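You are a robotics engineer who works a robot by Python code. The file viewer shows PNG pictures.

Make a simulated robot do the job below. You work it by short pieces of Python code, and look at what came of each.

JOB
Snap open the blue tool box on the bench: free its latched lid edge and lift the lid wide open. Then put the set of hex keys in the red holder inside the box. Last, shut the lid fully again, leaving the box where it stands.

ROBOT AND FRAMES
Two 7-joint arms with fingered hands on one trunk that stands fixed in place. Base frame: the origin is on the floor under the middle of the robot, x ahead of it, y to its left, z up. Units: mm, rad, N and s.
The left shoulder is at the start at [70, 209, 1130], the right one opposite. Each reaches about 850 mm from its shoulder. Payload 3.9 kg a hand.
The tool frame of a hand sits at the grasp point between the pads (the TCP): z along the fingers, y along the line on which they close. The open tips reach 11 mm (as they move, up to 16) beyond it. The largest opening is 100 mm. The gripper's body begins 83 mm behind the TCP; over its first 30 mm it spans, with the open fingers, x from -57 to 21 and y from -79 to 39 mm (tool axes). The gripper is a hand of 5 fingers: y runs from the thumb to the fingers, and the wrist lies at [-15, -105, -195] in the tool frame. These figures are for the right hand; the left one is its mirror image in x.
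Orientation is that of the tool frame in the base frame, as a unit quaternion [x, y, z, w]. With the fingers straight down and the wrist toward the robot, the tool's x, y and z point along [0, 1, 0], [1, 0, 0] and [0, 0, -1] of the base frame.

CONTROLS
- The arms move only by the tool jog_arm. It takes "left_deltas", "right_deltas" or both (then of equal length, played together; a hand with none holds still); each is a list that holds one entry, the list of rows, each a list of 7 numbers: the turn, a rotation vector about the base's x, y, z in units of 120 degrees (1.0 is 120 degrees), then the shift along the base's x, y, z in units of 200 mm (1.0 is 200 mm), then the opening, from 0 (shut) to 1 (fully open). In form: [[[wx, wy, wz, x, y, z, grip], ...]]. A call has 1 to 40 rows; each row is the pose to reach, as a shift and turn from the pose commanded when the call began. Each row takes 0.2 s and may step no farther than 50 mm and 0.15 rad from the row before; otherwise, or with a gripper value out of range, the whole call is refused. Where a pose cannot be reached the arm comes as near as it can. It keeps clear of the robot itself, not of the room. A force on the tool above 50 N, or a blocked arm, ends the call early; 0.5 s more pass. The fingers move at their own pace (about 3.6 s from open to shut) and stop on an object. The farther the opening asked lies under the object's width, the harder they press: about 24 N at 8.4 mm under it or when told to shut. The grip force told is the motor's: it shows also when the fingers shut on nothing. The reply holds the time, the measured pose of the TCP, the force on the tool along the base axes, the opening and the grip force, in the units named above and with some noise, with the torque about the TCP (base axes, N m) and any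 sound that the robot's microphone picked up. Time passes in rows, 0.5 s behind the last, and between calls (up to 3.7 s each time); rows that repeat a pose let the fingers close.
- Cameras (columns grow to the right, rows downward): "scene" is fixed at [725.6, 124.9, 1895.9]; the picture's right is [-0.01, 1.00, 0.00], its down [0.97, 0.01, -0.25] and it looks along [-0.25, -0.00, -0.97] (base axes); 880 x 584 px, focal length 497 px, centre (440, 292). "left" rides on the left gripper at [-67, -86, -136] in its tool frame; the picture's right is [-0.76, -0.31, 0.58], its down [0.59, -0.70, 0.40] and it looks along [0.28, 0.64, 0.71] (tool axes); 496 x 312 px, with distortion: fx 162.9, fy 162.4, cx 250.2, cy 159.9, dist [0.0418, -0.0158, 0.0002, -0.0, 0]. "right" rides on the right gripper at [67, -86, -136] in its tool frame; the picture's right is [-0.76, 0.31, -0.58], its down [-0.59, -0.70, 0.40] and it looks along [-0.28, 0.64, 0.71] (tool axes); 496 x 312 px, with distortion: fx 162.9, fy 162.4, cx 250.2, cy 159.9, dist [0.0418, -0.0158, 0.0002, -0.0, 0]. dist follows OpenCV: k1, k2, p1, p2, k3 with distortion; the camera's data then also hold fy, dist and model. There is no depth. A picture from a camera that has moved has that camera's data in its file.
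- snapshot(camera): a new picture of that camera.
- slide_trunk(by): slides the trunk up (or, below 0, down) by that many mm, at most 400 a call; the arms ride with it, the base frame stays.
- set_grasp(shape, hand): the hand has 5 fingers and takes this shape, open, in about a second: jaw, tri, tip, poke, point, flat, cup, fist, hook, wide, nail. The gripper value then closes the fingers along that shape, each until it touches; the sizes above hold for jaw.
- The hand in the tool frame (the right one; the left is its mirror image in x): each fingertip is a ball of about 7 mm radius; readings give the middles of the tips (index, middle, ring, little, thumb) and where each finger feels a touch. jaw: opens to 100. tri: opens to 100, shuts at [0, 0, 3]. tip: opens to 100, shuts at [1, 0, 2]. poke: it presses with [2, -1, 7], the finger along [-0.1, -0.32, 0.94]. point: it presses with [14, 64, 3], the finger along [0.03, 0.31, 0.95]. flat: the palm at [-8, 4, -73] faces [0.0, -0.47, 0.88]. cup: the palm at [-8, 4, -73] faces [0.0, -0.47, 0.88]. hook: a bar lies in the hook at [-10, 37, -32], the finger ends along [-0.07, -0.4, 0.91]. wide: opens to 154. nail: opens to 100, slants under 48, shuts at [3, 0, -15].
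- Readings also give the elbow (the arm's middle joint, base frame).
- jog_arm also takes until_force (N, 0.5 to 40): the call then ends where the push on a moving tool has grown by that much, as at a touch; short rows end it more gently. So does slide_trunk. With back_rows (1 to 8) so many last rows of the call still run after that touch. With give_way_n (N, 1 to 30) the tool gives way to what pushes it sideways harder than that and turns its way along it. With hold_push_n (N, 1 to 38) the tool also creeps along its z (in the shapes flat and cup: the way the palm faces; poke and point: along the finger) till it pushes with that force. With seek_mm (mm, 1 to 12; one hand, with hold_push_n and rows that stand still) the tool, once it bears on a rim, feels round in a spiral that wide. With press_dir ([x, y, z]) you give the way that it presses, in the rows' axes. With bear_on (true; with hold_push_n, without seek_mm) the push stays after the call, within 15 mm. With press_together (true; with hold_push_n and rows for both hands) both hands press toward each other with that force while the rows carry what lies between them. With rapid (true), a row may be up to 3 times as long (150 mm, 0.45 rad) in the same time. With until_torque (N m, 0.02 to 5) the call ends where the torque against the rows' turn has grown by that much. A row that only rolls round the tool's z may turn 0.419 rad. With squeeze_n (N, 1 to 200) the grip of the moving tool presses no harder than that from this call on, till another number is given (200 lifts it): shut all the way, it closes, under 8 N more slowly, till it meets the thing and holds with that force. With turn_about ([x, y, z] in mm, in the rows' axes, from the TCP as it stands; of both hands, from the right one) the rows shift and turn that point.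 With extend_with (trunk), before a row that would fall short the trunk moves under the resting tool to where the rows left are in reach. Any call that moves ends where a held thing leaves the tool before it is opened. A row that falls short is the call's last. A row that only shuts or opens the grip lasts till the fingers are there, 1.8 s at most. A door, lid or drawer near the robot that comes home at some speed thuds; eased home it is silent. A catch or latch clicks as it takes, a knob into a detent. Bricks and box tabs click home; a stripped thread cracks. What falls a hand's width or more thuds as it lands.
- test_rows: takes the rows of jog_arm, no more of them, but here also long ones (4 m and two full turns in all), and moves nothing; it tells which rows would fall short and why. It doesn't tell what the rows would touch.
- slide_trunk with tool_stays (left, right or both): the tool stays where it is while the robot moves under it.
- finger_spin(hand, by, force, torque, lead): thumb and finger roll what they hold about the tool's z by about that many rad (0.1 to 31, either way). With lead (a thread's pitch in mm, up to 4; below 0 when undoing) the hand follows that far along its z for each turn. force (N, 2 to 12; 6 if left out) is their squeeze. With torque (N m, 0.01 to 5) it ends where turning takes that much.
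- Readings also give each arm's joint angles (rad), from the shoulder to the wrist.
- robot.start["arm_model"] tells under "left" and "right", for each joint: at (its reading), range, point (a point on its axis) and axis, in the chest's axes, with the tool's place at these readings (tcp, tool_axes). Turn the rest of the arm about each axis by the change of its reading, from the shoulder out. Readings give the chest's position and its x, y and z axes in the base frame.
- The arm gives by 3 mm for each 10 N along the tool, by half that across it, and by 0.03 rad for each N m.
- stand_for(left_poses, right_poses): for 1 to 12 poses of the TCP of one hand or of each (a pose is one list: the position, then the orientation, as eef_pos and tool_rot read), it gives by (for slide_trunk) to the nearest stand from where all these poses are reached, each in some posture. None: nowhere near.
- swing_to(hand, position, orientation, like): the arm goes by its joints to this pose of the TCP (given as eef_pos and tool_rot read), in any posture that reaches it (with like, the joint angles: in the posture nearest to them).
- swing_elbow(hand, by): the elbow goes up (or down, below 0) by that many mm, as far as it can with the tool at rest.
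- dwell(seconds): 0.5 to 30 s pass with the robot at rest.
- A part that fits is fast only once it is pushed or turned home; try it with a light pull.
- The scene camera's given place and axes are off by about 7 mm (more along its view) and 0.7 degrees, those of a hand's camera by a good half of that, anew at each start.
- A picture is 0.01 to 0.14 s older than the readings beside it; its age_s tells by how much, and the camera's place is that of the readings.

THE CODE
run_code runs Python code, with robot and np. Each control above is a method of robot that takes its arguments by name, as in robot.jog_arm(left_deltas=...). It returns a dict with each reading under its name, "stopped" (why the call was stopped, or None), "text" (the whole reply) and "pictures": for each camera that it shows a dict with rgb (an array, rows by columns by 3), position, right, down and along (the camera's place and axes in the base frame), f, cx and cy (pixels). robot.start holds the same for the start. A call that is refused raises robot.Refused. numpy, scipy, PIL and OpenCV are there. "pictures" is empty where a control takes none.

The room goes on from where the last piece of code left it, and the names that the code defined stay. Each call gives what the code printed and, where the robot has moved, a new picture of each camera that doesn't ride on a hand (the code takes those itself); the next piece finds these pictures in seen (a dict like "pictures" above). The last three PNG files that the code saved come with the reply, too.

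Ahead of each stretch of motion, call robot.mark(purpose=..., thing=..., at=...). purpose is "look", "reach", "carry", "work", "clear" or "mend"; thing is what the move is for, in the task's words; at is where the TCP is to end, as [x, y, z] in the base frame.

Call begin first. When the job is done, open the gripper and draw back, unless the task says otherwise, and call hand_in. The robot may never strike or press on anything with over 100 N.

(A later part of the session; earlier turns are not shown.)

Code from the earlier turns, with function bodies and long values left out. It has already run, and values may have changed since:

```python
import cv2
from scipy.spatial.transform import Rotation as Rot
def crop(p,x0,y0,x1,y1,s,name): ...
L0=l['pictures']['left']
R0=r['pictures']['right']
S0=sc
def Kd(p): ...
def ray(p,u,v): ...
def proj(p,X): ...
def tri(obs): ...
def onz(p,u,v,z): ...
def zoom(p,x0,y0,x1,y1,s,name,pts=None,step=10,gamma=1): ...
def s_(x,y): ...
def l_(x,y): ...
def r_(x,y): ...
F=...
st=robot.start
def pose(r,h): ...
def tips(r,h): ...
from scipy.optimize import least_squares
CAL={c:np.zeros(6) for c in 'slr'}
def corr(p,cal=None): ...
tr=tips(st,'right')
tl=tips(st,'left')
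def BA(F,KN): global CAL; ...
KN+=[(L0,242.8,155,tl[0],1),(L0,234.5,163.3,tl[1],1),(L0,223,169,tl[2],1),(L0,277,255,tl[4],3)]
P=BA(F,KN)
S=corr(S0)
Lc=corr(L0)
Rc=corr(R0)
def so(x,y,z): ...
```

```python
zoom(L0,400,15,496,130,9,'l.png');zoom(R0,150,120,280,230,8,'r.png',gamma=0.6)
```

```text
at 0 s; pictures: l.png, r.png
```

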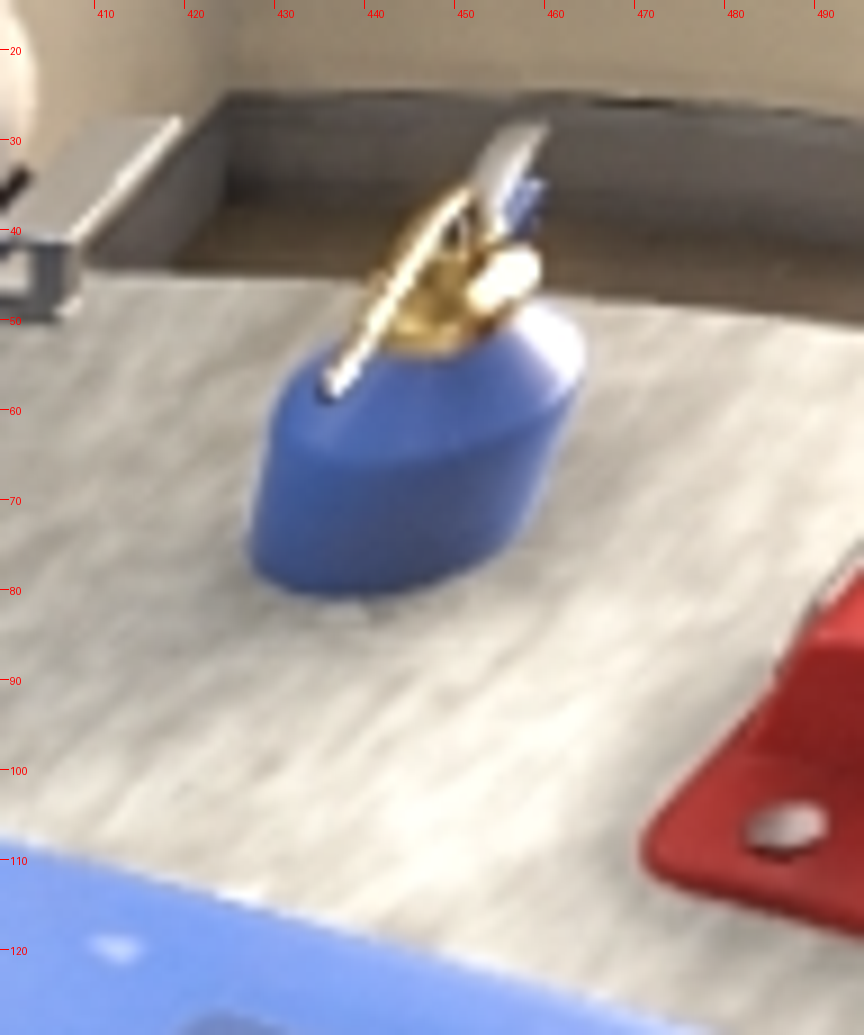

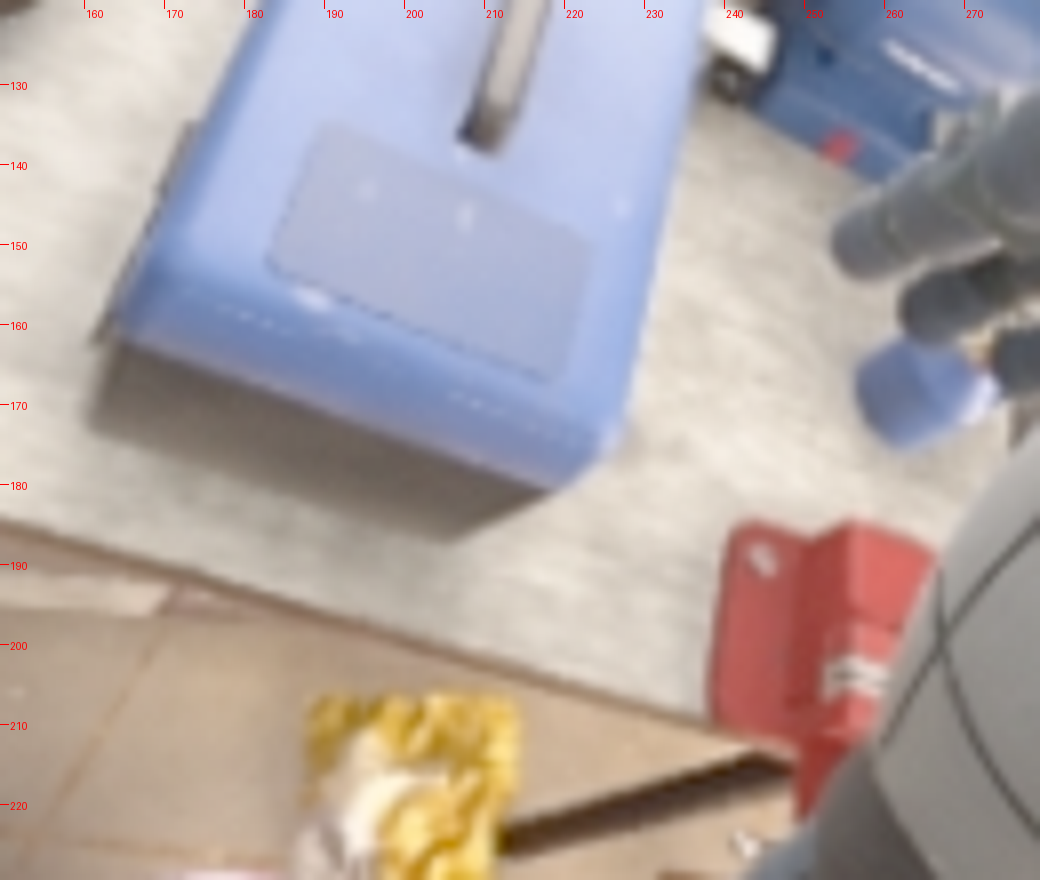

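```python
ang=np.radians(33.8);U=np.array([np.cos(ang),np.sin(ang),0]);V=np.array([-np.sin(ang),np.cos(ang),0]);W=np.array([0,0,1.]);B=np.array([U,V,W]).T;C0=np.array([698,192,0.])
tob=lambda X:((np.array(X)-C0)@B).round(1); fromb=lambda x:C0+np.array(x,float)@B.T
for n,o in {'spout':[(S,355,476),(Lc,436,57.5)],'canhandle':[(S,288.5,542),(Lc,459.5,28.5)],'vjaw':[(S,300,373),(Rc,256,203.5)],'vbolt':[(S,330.5,414.5),(Rc,244.7,189),(Lc,486.8,106.3)],'vanvil':[(S,320,433),(Rc,256,184.5)]}.items():
    X,e=tri(o);print(n,X,e,tob(X))
def onplane(p,u,v,n,d):  # plane n.(X-C0)=d
    o,w=ray(p,u,v); return o+w*(d-n@(o-C0))/(n@w)
print('lid low edge',[tob(onplane(Rc,u,v,U,-202)) for u,v in [(165,162),(190,171),(217,180.7)]])
print('hinge',[tob(onplane(Rc,u,v,V,108)) for u,v in [(161,162),(173,135)]])
AM=st['arm_model']
def fk(h,q,chest=np.array([0.9,0,1129.8]),full=False):
    m=AM[h];R=np.eye(3);t=np.zeros(3);pts=[];axs=[]
    for i in range(7):
        p=np.array(m['point'][i]);a=np.array(m['axis'][i]);pts.append(R@p+t+chest);axs.append(R@a)
        Ri=Rot.from_rotvec(a/np.linalg.norm(a)*(q[i]-m['at'][i])).as_matrix(); t=t+R@(p-Ri@p);R=R@Ri
    p=R@np.array(m['tcp'])+t+chest;Rt=R@np.array(m['tool_axes']).T
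    return (p,Rt,np.array(pts),np.array(axs)) if full else (p,Rt)
def ik(h,p,R,q0,chest=np.array([0.9,0,1129.8]),n=60):
    q=np.array(q0,float);rg=np.array(AM[h]['range'])
    for it in range(n):
        P_,R_,pts,axs=fk(h,q,chest,True)
        e=np.r_[(p-P_)/200,Rot.from_matrix(R@R_.T).as_rotvec()]
        if np.linalg.norm(e)<1e-3:break
        J=np.vstack([np.cross(axs,P_-pts).T/200,axs.T]);act=np.ones(7)
        for k in range(3):
            Ja=J*act;dq=Ja.T@np.linalg.solve(Ja@Ja.T+1e-3*np.eye(6),e)
            bad=((q>=rg[:,1]-1e-6)&(dq>0))|((q<=rg[:,0]+1e-6)&(dq<0))
            if not bad.any():break
            act[bad]=0
        dq*=min(1,.2/np.abs(dq).max());q=np.clip(q+dq,rg[:,0],rg[:,1])
    return q,np.linalg.norm(e),pts
print(fk('right',st['right_joint angles'],full=True)[2])
```

```text
spout [835.8 -30.3 933.1] [0.2, 0.2] [  -9.2 -261.4  933.1]
canhandle [ 964.  -159.1  866. ] [0.3, 0.3] [  25.7 -439.7  866. ]
vjaw [ 648.8 -164.4  877.4] [0.6, 0.6] [-239.1 -268.8  877.4]
vbolt [ 728.9 -117.   771.5] [1.3, 1.5, 0.4] [-146.2 -274.   771.5]
vanvil [ 766.7 -130.3  812.4] [1.7, 1.7] [-122.2 -306.   812.4]
lid low edge [array([-202. ,   93.9,  878.7]), array([-202. ,   13.9,  877. ]), array([-202. ,  -87.4,  875.6])]
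hinge [array([-374.9,  108. , 1243.8]), array([-301.5,  108. , 1184.4])]
[[  70.9        -139.5        1129.8       ]
 [  70.9        -208.7        1129.8       ]
 [  84.00238599 -255.82826886 1201.08087931]
 [ 128.30205713 -342.69697069 1380.14764836]
 [ 179.8544892  -254.22605752 1425.16291545]
 [ 271.72092112  -47.93169979 1463.27494312]
 [ 303.02544456  -37.33408924 1419.37759168]]
at 0 s; pictures: none, as the robot has not moved
```

```python
from scipy.spatial.transform import Slerp
def Rcg(c,g,th=0):
    c,g=np.radians([c,g]); x=np.array([np.cos(c),0,np.sin(c)]);m=np.array([np.sin(c),0,-np.cos(c)]);v=np.array([0,1.,0])
    z=np.cos(g)*v+np.sin(g)*m;y=np.cross(z,x)
    return Rot.from_rotvec(-U*np.radians(th))*Rot.from_matrix(B@np.array([x,y,z]).T)
CMD={h:list(pose(st,h))+[1.0] for h in('left','right')}
def mkrows(h,poses):
    p0,R0_,_=CMD[h]
    return [[list(map(float,np.r_[(R*R0_.inv()).as_rotvec()/np.radians(120),(p-p0)/200,g])) for p,R,g in poses]]
def show(r,h='right'):
    print('t',r['clock'],'stopped',r['stopped'])
    for ln in r['text'].split('\n'):
        o='left' if h=='right' else 'right'
        if not ln.startswith(o) and not ln.startswith(('chest axes','clock')): print('  ',ln)
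def bez(ps,s):
    ps=[np.array(p,float) for p in ps]
    while len(ps)>1: ps=[a*(1-s)+b*s for a,b in zip(ps,ps[1:])]
    return ps[0]
def timed(f,vmax=42,wmax=0.13,nmin=2):
    # f(s)->(p,R,g): eased rows within the step limits
    ss=np.linspace(0,1,201);Q=[f(s) for s in ss]
    d=np.r_[0,np.cumsum([max(np.linalg.norm(b[0]-a[0])/vmax,(b[1]*a[1].inv()).magnitude()/wmax,1e-6) for a,b in zip(Q,Q[1:])])]
    n=max(nmin,int(np.ceil(d[-1]+2))); w=np.ones(n)
    for i,k in enumerate((.35,.7)):
        if n>2*i+2: w[i]=w[-1-i]=k
    return [f(s) for s in np.interp(np.cumsum(w)/w.sum()*d[-1],d,ss)]
def path(h,ctrl,R1,g=None,rot_by=1.0,**k):
    p0,R0_,g0=CMD[h];sl=Slerp([0,1],Rot.concatenate([R0_,R1]));g=g0 if g is None else g
    return timed(lambda s:(bez([p0]+list(ctrl),s),sl(min(1,s/rot_by)),g),**k)
def go(h,poses,quiet=False,**k):
    global last
    last=robot.jog_arm(**{h+'_deltas':mkrows(h,poses)},**k)
    if last['stopped']: CMD[h]=list(pose(last,h))+[poses[-1][2]]
    else: CMD[h]=list(poses[-1])
    if not quiet: show(last,h)
    p,R=pose(last,h); print('   err',(p-poses[-1][0]).round(1),round((R*poses[-1][1].inv()).magnitude(),3))
    return last
def test(h,poses): print(len(poses),robot.test_rows(**{h+'_deltas':mkrows(h,poses)})['text'])
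def snap(c):
    p=robot.snapshot(camera=c)['pictures'][c];p['cam']=c[0];return p
R1=Rcg(55,28)
pre=fromb([-5,-148,866])-R1.apply([6,50,-3])
robot.mark(purpose='reach',thing='latched lid edge of the blue tool box',at=[float(x) for x in fromb([-5,-108,866])-R1.apply([6,50,-3])])
last=robot.set_grasp(shape='hook',hand='right');show(last)
ps=path('right',[pre+B@[-70,-10,230],pre],R1,rot_by=.8);test('right',ps)
T=np.array(last['right_fingertips']);print(((R1.apply(T-T[0]))@B).round(1))
q=st['right_joint angles']
for p,R,g in ps:
    q,e,pts=ik('right',p,R.as_matrix(),q);print(tob(p+R.apply(T[0])),q.round(2),round(e,3),pts[3].round())
p=snap('right');zoom(p,0,0,496,312,2.5,'r.png',step=50)
```

```text
t 1.6 stopped None
   right_eef_pos: [366.6, -0.1, 1268.8]
   right_tool_rot: [0.583, 0.813, 0.001, 0.001]
   right_contact_force: [-0.1, 0.1, -0.3]
   right_moment: [-0.02, 0.03, -0.01]
   right_width: 39.9
   right_finger_force: 0.0
   right_shape: hook
   right_fingertips: [[8.4, 43.2, -7.0], [-10.3, 48.6, -2.5], [-28.6, 44.5, -8.1], [-49.5, 33.0, -22.5], [48.8, 49.3, -41.2]]
   right_joint angles: [2.96, 0.576, 1.18, 1.868, -0.41, -1.546, 1.307]
   right_elbow: [126.5, -343.4, 1380.4]
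   trunk travel left (down, up): [-772.0, 68.0]
   chest position: [0.9, -0.0, 1129.8]
16 every row is in reach
right fingertips at the last pose, as now bent (base frame): [[771.0, 62.0, 873.0], [766.0, 62.0, 853.0], [754.0, 50.0, 842.0], [738.0, 30.0, 835.0], [802.0, 44.0, 912.0]]
[[  0.    0.    0. ]
 [ -5.1   1.4 -19.3]
 [-20.7  -1.6 -30.7]
 [-46.5  -8.9 -38.1]
 [ 14.4 -33.1  39.2]]
[-327.3   14.2 1269.4] [ 2.93  0.58  1.17  1.86 -0.44 -1.51  1.31] 0.0 [ 136. -344. 1378.]
[-3.0530e+02 -4.0000e-01  1.2559e+03] [ 2.87  0.58  1.14  1.85 -0.48 -1.44  1.3 ] 0.0 [ 152. -345. 1372.]
[-274.4  -20.8 1235.3] [ 2.78  0.59  1.1   1.81 -0.54 -1.34  1.3 ] 0.0 [ 175. -346. 1363.]
[-244.1  -40.4 1213.1] [ 2.68  0.58  1.07  1.77 -0.58 -1.24  1.29] 0.0 [ 197. -346. 1351.]
[-214.6  -59.2 1189. ] [ 2.58  0.58  1.04  1.71 -0.6  -1.14  1.27] 0.0 [ 220. -345. 1337.]
[-186.   -76.8 1163. ] [ 2.47  0.57  1.03  1.65 -0.61 -1.04  1.25] 0.0 [ 243. -343. 1321.]
[-159.4  -92.7 1135.7] [ 2.36  0.56  1.03  1.57 -0.61 -0.96  1.23] 0.0 [ 264. -341. 1301.]
[-134.7 -106.6 1107.4] [ 2.24  0.55  1.04  1.5  -0.58 -0.88  1.19] 0.0 [ 284. -337. 1278.]
[-112.2 -118.6 1078.2] [ 2.12  0.53  1.06  1.41 -0.55 -0.81  1.15] 0.0 [ 302. -333. 1253.]
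[ -91.7 -128.7 1048. ] [ 1.99  0.52  1.1   1.33 -0.5  -0.75  1.11] 0.0 [ 317. -328. 1225.]
[ -73.2 -136.7 1016.8] [ 1.86  0.49  1.15  1.24 -0.45 -0.71  1.06] 0.0 [ 330. -321. 1194.]
[ -56.6 -142.6  984.8] [ 1.72  0.46  1.21  1.13 -0.38 -0.68  1.  ] 0.0 [ 340. -312. 1161.]
[ -40.8 -146.7  951. ] [ 1.59  0.4   1.28  1.01 -0.33 -0.67  0.93] 0.0 [ 347. -296. 1128.]
[ -24.3 -148.8  913.3] [ 1.49  0.3   1.33  0.81 -0.29 -0.73  0.84] 0.001 [ 353. -266. 1099.]
[ -14.5 -148.8  886.2] [ 1.41  0.21  1.38  0.64 -0.27 -0.78  0.77] 0.001 [ 354. -239. 1078.]
[ -10.1 -148.3  872.5] [ 1.37  0.14  1.4   0.53 -0.25 -0.82  0.73] 0.0 [ 353. -221. 1067.]
at 2 s; pictures: scene, r.png
```

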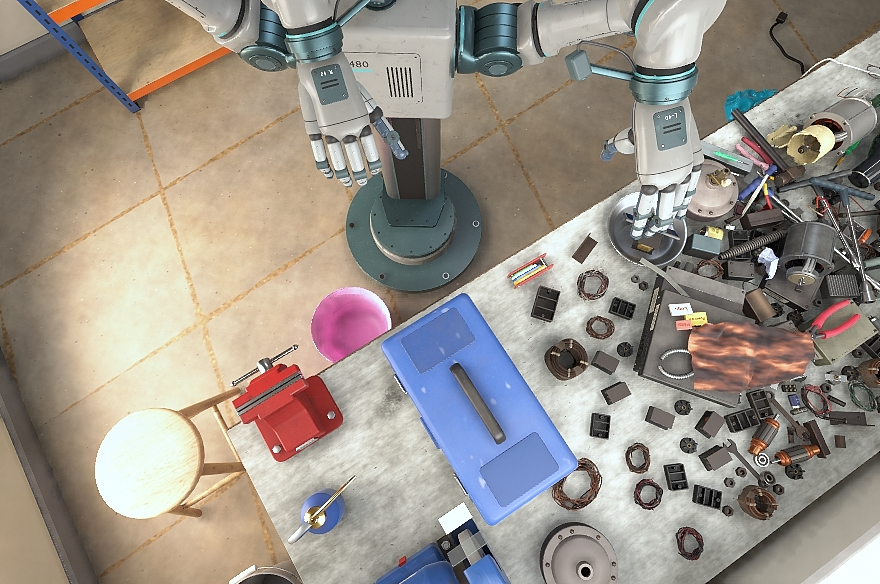

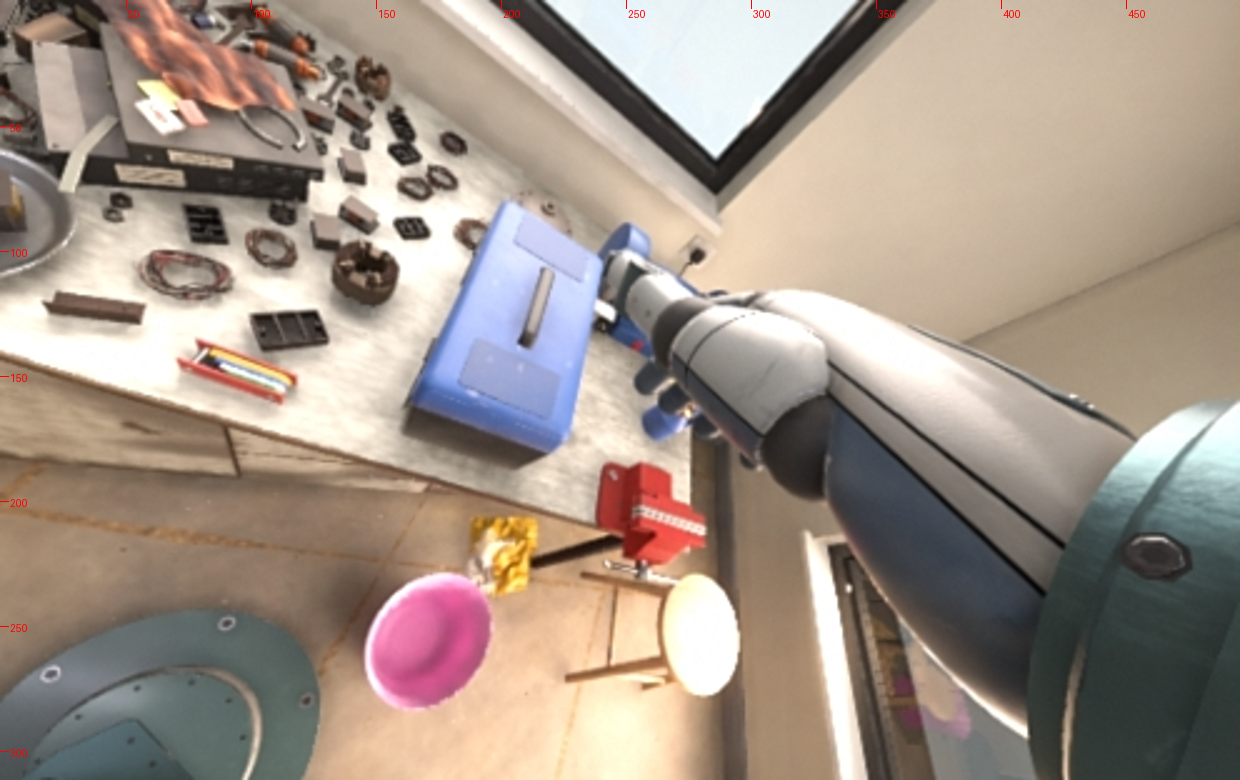

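```python
IDX=np.array([8.4,43.2,-7.0])
R1=Rcg(55,32)
pre=fromb([-5,-148,867])-R1.apply(IDX)
ps=path('right',[pre+B@[-70,-10,230],pre],R1,rot_by=.8)
go('right',ps)
R1p=snap('right');r1=last;zoom(corr(R1p),0,0,496,312,2.5,'r.png',tips(last,'right'),step=50)
zoom(corr(R1p),130,70,310,290,5,'r2.png',tips(last,'right'),step=10,gamma=.7)
print(tob(tips(last,'right')))
```

```text
t 5.5 stopped None
   right_eef_pos: [731.8, 71.5, 878.1]
   right_tool_rot: [0.676, 0.44, 0.262, -0.53]
   right_contact_force: [-0.6, -0.2, -1.6]
   right_moment: [-0.04, 0.01, -0.01]
   right_width: 39.8
   right_finger_force: 0.0
   right_shape: hook
   right_fingertips: [[7.5, 40.3, -8.8], [-11.4, 45.0, -2.0], [-29.4, 38.5, -8.7], [-48.2, 28.7, -22.7], [49.2, 48.6, -39.2]]
   right_joint angles: [1.337, 0.176, 1.497, 0.623, -0.501, -0.702, 0.831]
   right_elbow: [350.0, -227.6, 1064.2]
   right joints allow a turn about the tool's z of: [0.349, -0.524]
   trunk travel left (down, up): [-772.0, 68.0]
   chest position: [-0.7, -0.7, 1130.7]
   err [-1.9 -1.  -0.9] 0.004
[[ -10.4 -147.7  867.3]
 [ -15.  -144.4  847.5]
 [ -32.7 -146.6  837.9]
 [ -56.3 -153.3  831.4]
 [   6.  -177.9  906.7]]
at 5 s; pictures: scene, r.png, r2.png
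```

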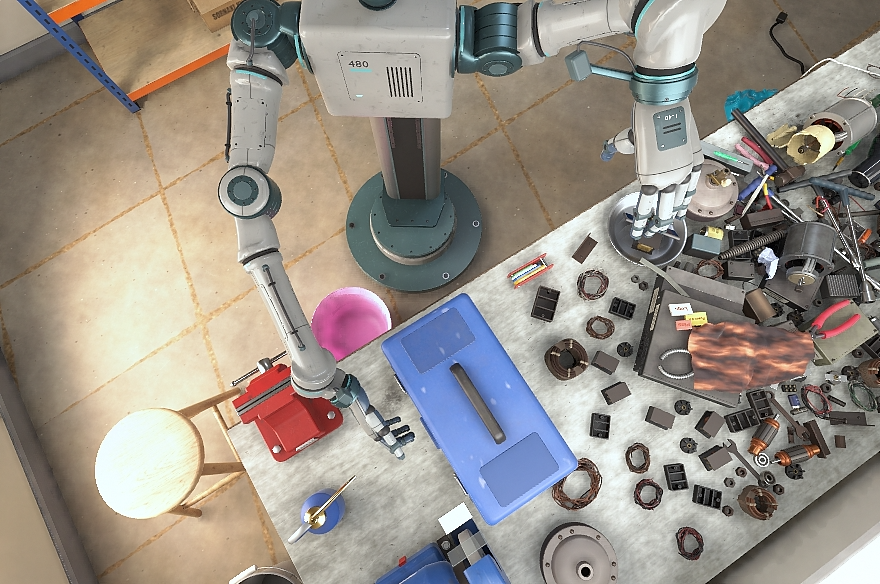

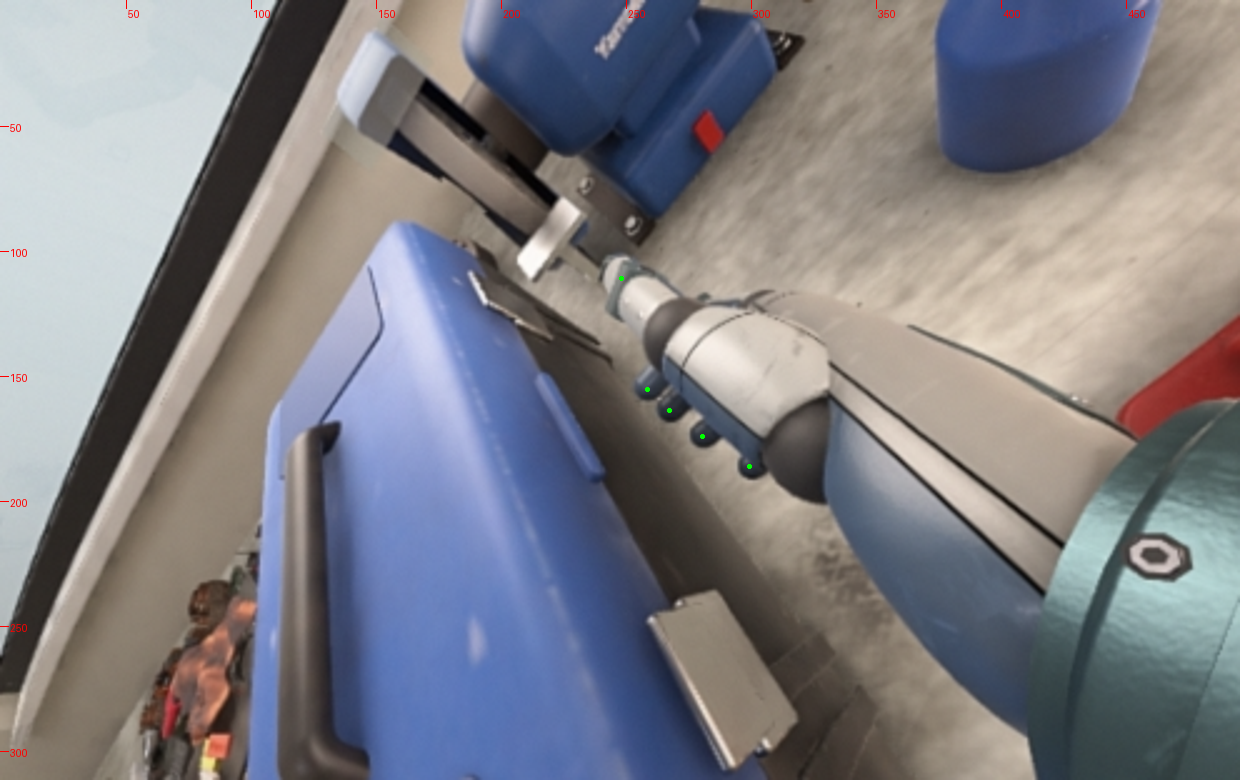

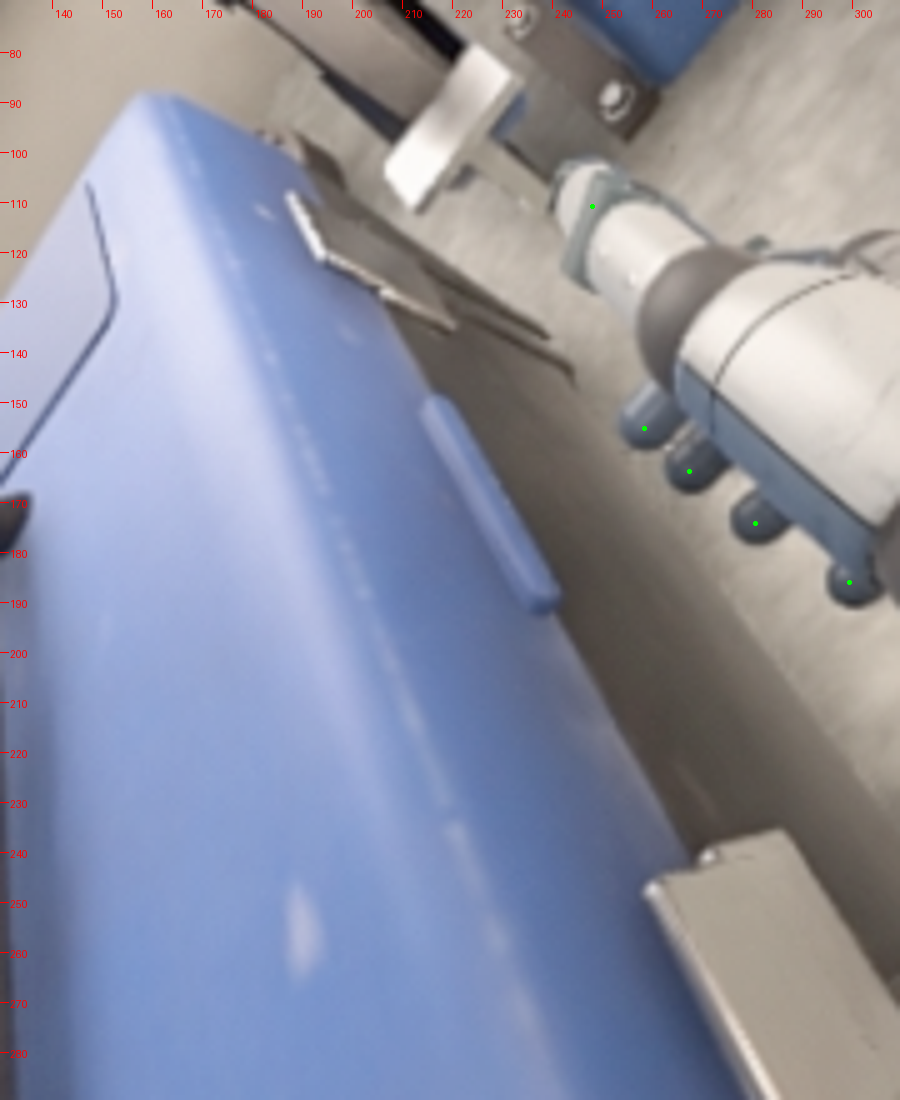

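```python
S1=seen['scene'];S1['cam']='s'
F['spotA'].append((R1p,190,255.5))
F['q1'].append((R1p,152.8,130.5))
F['tabN']=[(S0,420,417),(R1p,239,190)]
F['tabF']=[(S0,437.8,448),(R1p,217.5,149)]
F['lat1a']=[(S0,393.7,375.5),(R1p,291.5,307)]
F['lat1b']=[(S0,404.8,393),(R1p,260,247)]
F['lat2a']=[(S0,453.3,474.5),(R1p,194.5,121)]
F['lat2b']=[(S0,465.5,494),(R1p,188,108.5)]
F['rest1']=[(S0,463.5,502),(R1p,206,104)]
F['rest2']=[(S0,438,519),(R1p,224,78)]
F['bolt']=[(S0,445.3,544.5),(R1p,252.5,89)]
t1=tips(r1,'right')
KN+=[(R1p,258.6,154.3,t1[0],.7),(R1p,267.4,163.2,t1[1],.7),(R1p,280.8,173.3,t1[2],.7),(R1p,300.3,185.6,t1[3],.7)]
P=BA(F,KN)
for k,v in P.items(): print(k,v,tob(v))
S=corr(S0);Rc1=corr(R1p)
print('wall bottom',[tob(onz(Rc1,u,v,757)) for u,v in [(250,155),(275,187),(305,227)]])
print('lid low edge',[tob(onplane(Rc1,u,v,V,-103)) for u,v in [(208,133),(243,195),(265,238)]])
print('tab low edge',[tob(onplane(Rc1,u,v,V,-108)) for u,v in [(220,150),(241.5,188)]])
print('latch low',[tob(onplane(Rc1,u,v,V,-110)) for u,v in [(286,235),(220.5,135)]])
zoom(corr(S1),360,390,460,470,10,'a.png',t1)
zoom(Rc1,230,200,370,312,7,'r2.png',gamma=.55)
```

```text
rms 0.5961675004505178 {'s': array([-2.8947, -1.4562,  2.426 , -0.0079, -0.0049, -0.011 ]), 'l': array([-1.6294e+00, -2.4177e+00,  3.7253e+00,  3.1000e-03, -2.3000e-03,
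       -0.0000e+00]), 'r': array([-5.0420e-01,  3.1107e+00,  3.1993e+00, -6.5000e-03,  3.7000e-03,
        2.0000e-04])}
spotA [679.4  87.2 928.9] [-73.8 -76.7 928.9]
spotB [603.5 120.5 930.1] [-118.3   -6.8  930.1]
spotC [573.3 150.8 931.8] [-126.5   35.1  931.8]
spotD [666.8 247.6 929.1] [  5.   63.6 929.1]
spotE [523.4 123.9 930.1] [-183.    40.5  930.1]
spotF [842.1 199.5 928.8] [123.9 -73.9 928.8]
p1 [650.5  81.  928.1] [-101.2  -65.8  928.1]
p2 [580.7 185.  927.2] [-101.4   59.4  927.2]
p3 [585.7  38.9 931.9] [-178.5  -64.8  931.9]
p4 [516.7 144.6 934.3] [-177.    61.5  934.3]
q1 [821.2 193.9 929.5] [103.4 -67.  929.5]
q2 [750.6 298.8 928.9] [103.1  59.5 928.9]
hex1 [402.2 272.1 754.3] [-201.2  231.1  754.3]
hex2 [430.7 288.  763. ] [-168.7  228.5  763. ]
hex3 [350.1 359.8 771. ] [-195.8  333.   771. ]
hex4 [376.4 376.1 771. ] [-164.8  331.9  771. ]
ring1 [418.2 471.6 758.7] [-77.  388.  758.7]
ring2 [520.2 484.  758.2] [ 14.7 341.6 758.2]
tray [466.5 359.2 758.3] [-99.4 267.7 758.3]
tray2 [739.7 473.6 756.5] [191.3 210.8 756.5]
stator [597.9 395.7 797.8] [ 30.1 225.  797.8]
hand1 [640.8 149.1 945.4] [-71.4  -3.8 945.4]
hand2 [761.6 228.4 938.5] [ 73.1  -5.1 938.5]
tabN [731.2  80.5 881.8] [ -34.4 -111.1  881.8]
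tabF [788.7 117.1 880.7] [  33.7 -112.7  880.7]
lat1a [652.2  26.2 897. ] [-130.3 -112.3  897. ]
lat1b [682.7  49.1 894.3] [ -92.2 -110.2  894.3]
lat2a [834.7 147.9 897.5] [  89.1 -112.7  897.5]
lat2b [868.7 171.8 895.1] [ 130.6 -111.7  895.1]
rest1 [889.8 167.3 866.7] [ 145.6 -127.2  866.7]
rest2 [918.8 121.  869.3] [ 144.  -181.8  869.3]
bolt [987.8 138.1 761.4] [ 210.8 -206.   761.4]
wall bottom [array([  87. , -102.6,  757. ]), array([  -3.1, -104.7,  757. ]), array([ -80.2, -104.9,  757. ])]
lid low edge [array([  94.8, -103. ,  864.3]), array([ -32.2, -103. ,  865.2]), array([ -83.6, -103. ,  868.9])]
tab low edge [array([  43.5, -108. ,  867.7]), array([ -26.7, -108. ,  869.1])]
latch low [array([ -87.7, -110. ,  840.7]), array([  93.8, -110. ,  843.3])]
at 5 s; pictures: a.png, r2.png
```

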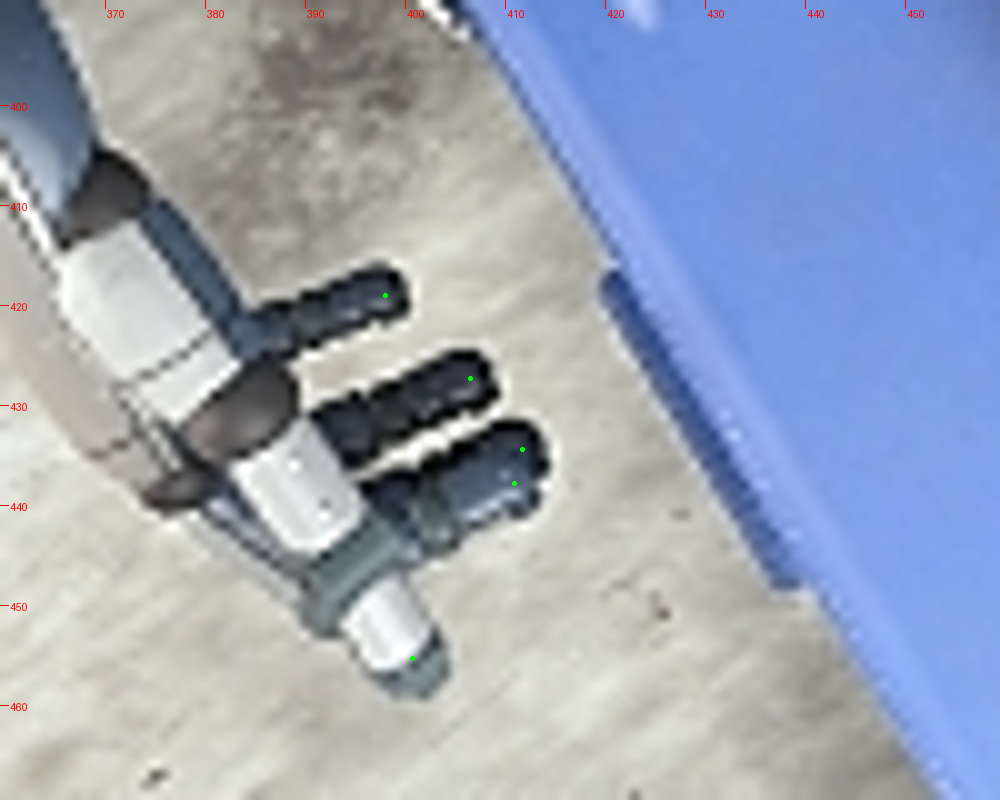

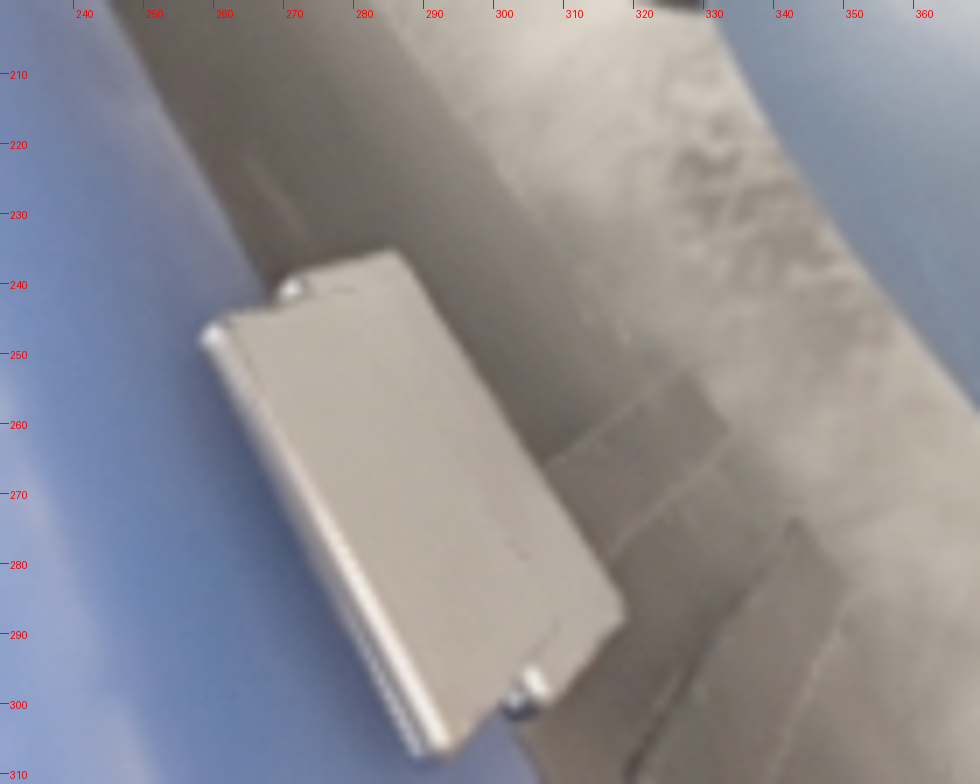

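```python
IDX=np.array([7.5,40.3,-8.8])
R2=Rcg(55,30,7)
p2=fromb([-4,-116,863])-R2.apply(IDX)
go('right',path('right',[p2],R2,vmax=14,wmax=.05),quiet=True);print(tob(tips(last,'right')),last['right_contact_force'])
go('right',[(p2+V*1.2*i,R2,1.) for i in range(1,7)],until_force=2.0);print(tob(tips(last,'right')))
R2p=snap('right');zoom(corr(R2p),150,70,330,260,5,'r2.png',tips(last,'right'),step=10,gamma=.7)
```

```text
err [ 0.4 -1.   0.3] 0.007
[[  -4.1 -116.9  863.3]
 [  -8.8 -115.9  843.3]
 [ -26.5 -119.7  834.1]
 [ -49.9 -127.8  828.6]
 [  13.5 -142.3  905.5]] [0.6, 0.0, 0.3]
t 8.6 stopped stopped in row 6 (right hand): the force on the tool changed by as much as was asked; the commanded pose now lies on the row's line, as far along as the tool got
   right_eef_pos: [716.5, 103.0, 869.9]
   right_tool_rot: [0.685, 0.475, 0.254, -0.491]
   right_contact_force: [0.3, -1.9, -0.9]
   right_moment: [-0.05, -0.03, -0.08]
   right_width: 39.9
   right_finger_force: 0.0
   right_shape: hook
   right_fingertips: [[8.7, 41.4, -8.7], [-9.5, 44.8, -4.2], [-29.4, 38.5, -8.7], [-48.2, 28.7, -22.7], [49.2, 48.6, -39.2]]
   right_touch: [[10.6, 37.1, -3.5], [-10.0, 41.1, 1.9], -, -, -]
   right_joint angles: [1.396, 0.168, 1.36, 0.749, -0.597, -0.562, 0.895]
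   right_elbow: [352.7, -230.8, 1076.7]
   right joints allow a turn about the tool's z of: [0.524, -0.698]
   trunk travel left (down, up): [-773.0, 67.0]
   chest position: [-0.5, -0.9, 1130.8]
   stopped in row 6 (right hand): the force on the tool changed by as much as was asked; the commanded pose now lies on the row's line, as far along as the tool got
   err [ 1.7 -4.1 -1. ] 0.002
[[  -3.3 -113.6  862.5]
 [  -9.5 -113.6  844.5]
 [ -27.2 -115.8  832.8]
 [ -50.6 -123.7  827.1]
 [  12.5 -138.7  904.2]]
at 9 s; pictures: scene, r2.png
```

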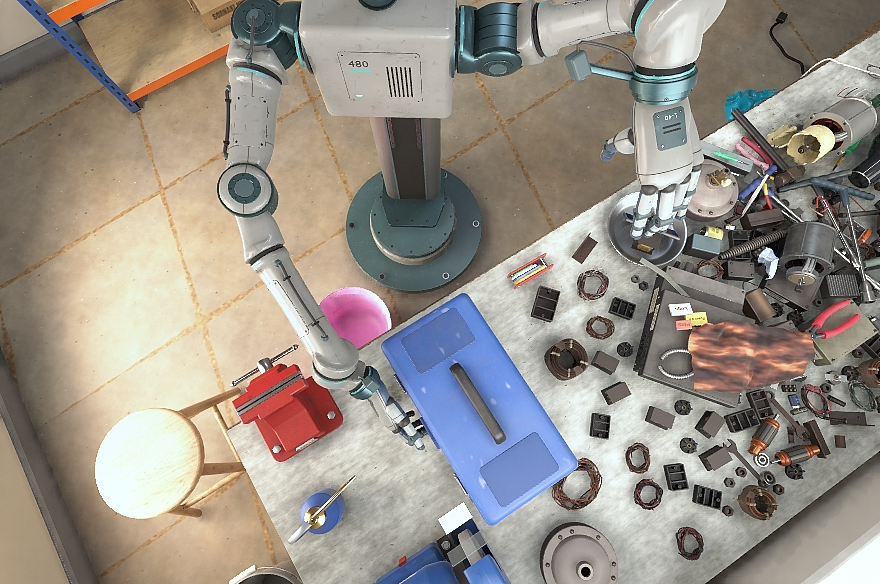

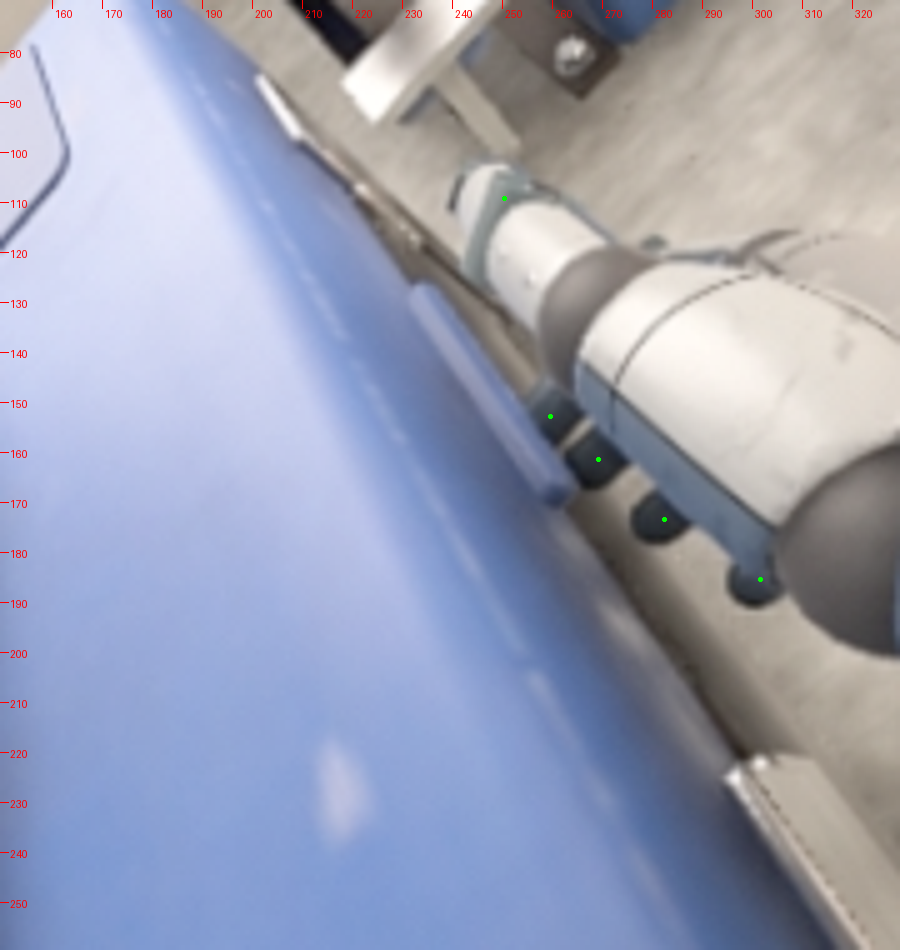

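```python
p3=CMD['right'][0].copy();R3=CMD['right'][1]
robot.mark(purpose='work',thing='latched lid edge of the blue tool box',at=[float(x) for x in p3+W*18])
go('right',[(p3+W*2*i+V*0.1*i,R3,1.) for i in range(1,10)],until_force=14.0);print(tob(tips(last,'right')))
def fb(r=None,h='right'): return (np.array((r or last)[h+'_contact_force'])@B).round(1)
print(fb())
R3p=snap('right');zoom(corr(R3p),150,50,350,290,4,'r2.png',tips(last,'right'),step=10,gamma=.7)
L3p=snap('left');zoom(L3p,285,80,495,280,5,'l.png')
```

```text
t 10.9 stopped None
   right_eef_pos: [715.8, 104.6, 886.0]
   right_tool_rot: [0.686, 0.473, 0.251, -0.492]
   right_contact_force: [1.8, -2.3, -4.4]
   right_moment: [-0.04, 0.16, -0.07]
   right_width: 39.8
   right_finger_force: 0.0
   right_shape: hook
   right_fingertips: [[9.4, 39.6, -8.5], [-10.2, 44.7, -3.2], [-29.4, 38.5, -8.7], [-48.2, 28.7, -22.7], [49.2, 48.6, -39.2]]
   right_touch: [[14.3, 37.8, -11.7], [-8.5, 42.0, 2.5], -, -, -]
   right_joint angles: [1.443, 0.187, 1.328, 0.794, -0.597, -0.56, 0.948]
   right_elbow: [355.4, -233.7, 1087.8]
   right joints allow a turn about the tool's z of: [0.524, -0.873]
   trunk travel left (down, up): [-773.0, 67.0]
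   chest position: [1.6, -0.1, 1130.9]
   err [-0.2  0.9 -1.9] 0.008
[[  -3.9 -110.6  879.6]
 [  -9.4 -111.   859.4]
 [ -27.1 -113.9  848.7]
 [ -50.6 -121.9  843.2]
 [  13.  -137.1  919.9]]
[ 0.2 -2.9 -4.4]
at 11 s; pictures: scene, r2.png, l.png
```

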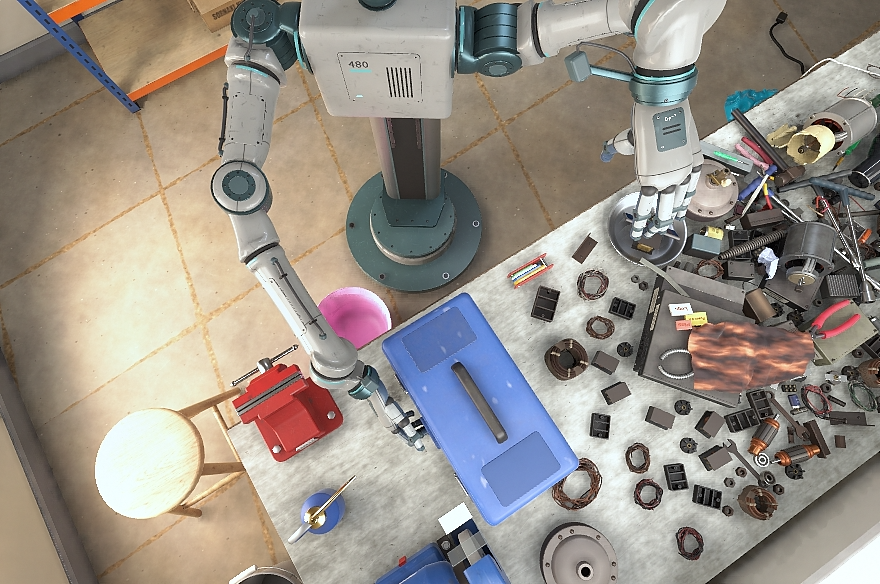

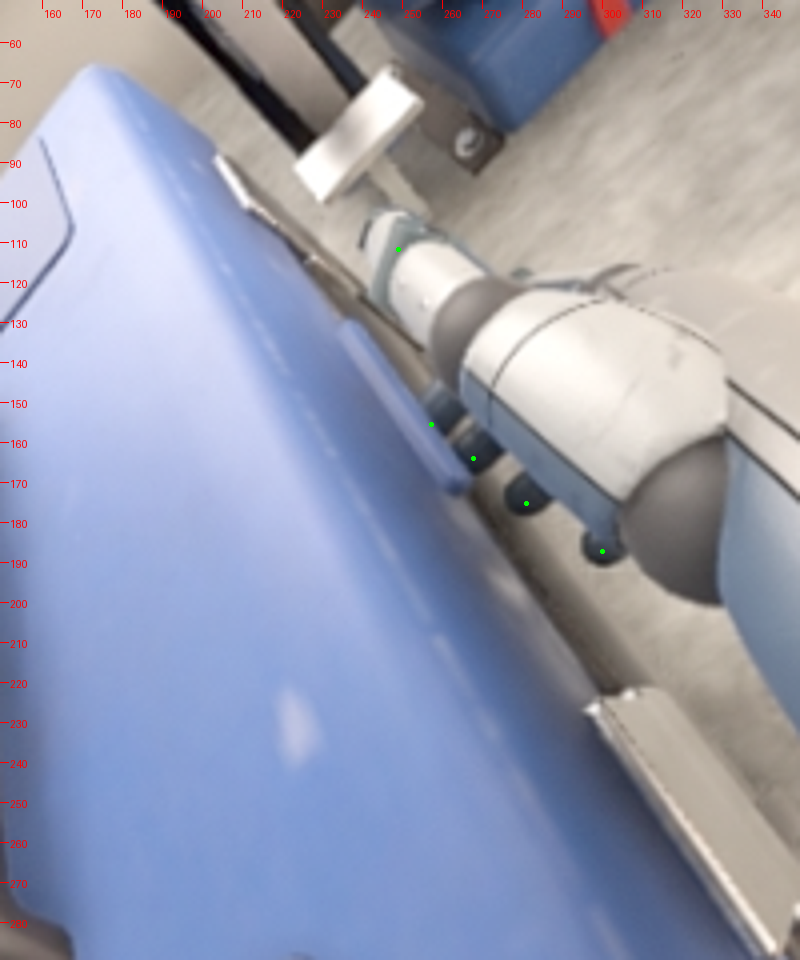

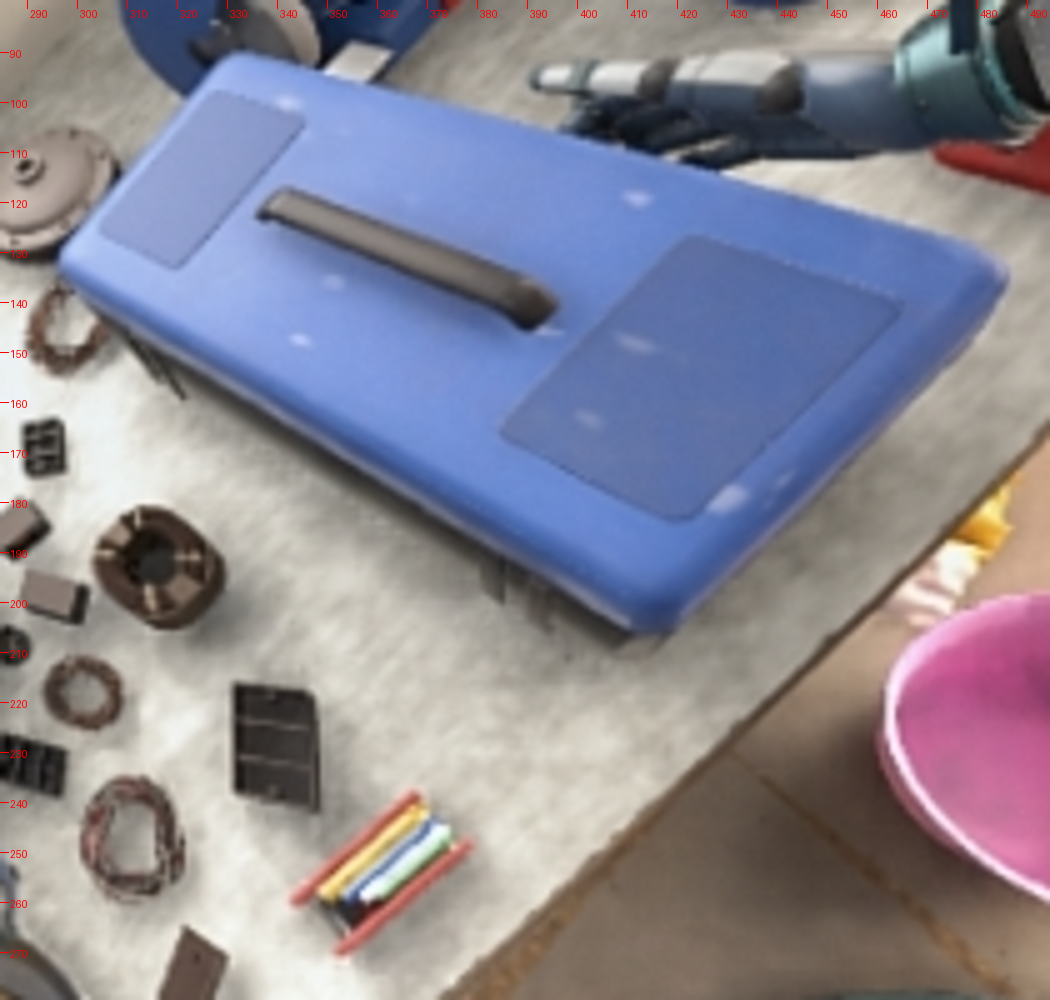

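```python
def gr(p): return cv2.cvtColor(p['rgb'],cv2.COLOR_RGB2GRAY)
S3=seen['scene'];S3['cam']='s'
pts=np.array([[423,389],[508,385],[482,482],[445,310],[465,294],[577,463],[382,346],[492,525],[498,437],[529,271]],np.float32)
n,_,_=cv2.calcOpticalFlowPyrLK(gr(S0),gr(S3),pts[:,None],None,winSize=(11,11),maxLevel=1)
for a,b in zip(pts,n[:,0]): print(a,(b-a).round(2))
pts=np.array([[384,196],[318,155],[413,205],[297,133],[412,119],[360,253]],np.float32)
n,_,_=cv2.calcOpticalFlowPyrLK(gr(L0),gr(L3p),pts[:,None],None,winSize=(11,11),maxLevel=1)
for a,b in zip(pts,n[:,0]): print(a,(b-a).round(2))
zoom(R3p,0,0,496,312,2.5,'r.png',step=50,gamma=.7)
zoom(R2p,0,0,496,312,2.5,'r2.png',step=50,gamma=.7)
zoom(S3,375,350,495,510,7,'a.png')
```

```text
[423. 389.] [-18.25  18.61]
[508. 385.] [ 1.39 -0.87]
[482. 482.] [ 1.75 -0.3 ]
[445. 310.] [ 1.21 -0.97]
[465. 294.] [ 0.92 -0.65]
[577. 463.] [ 0.55 -0.19]
[382. 346.] [-0.02  9.84]
[492. 525.] [1.28 0.35]
[498. 437.] [ 1.72 -0.82]
[529. 271.] [-0.02  0.03]
[384. 196.] [-0.12  1.24]
[318. 155.] [-0.62  0.01]
[413. 205.] [0.08 0.84]
[297. 133.] [-0.22 -0.02]
[412. 119.] [ -43.39 -143.22]
[360. 253.] [ 0.32 -0.15]
at 11 s; pictures: r.png, r2.png, a.png
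```

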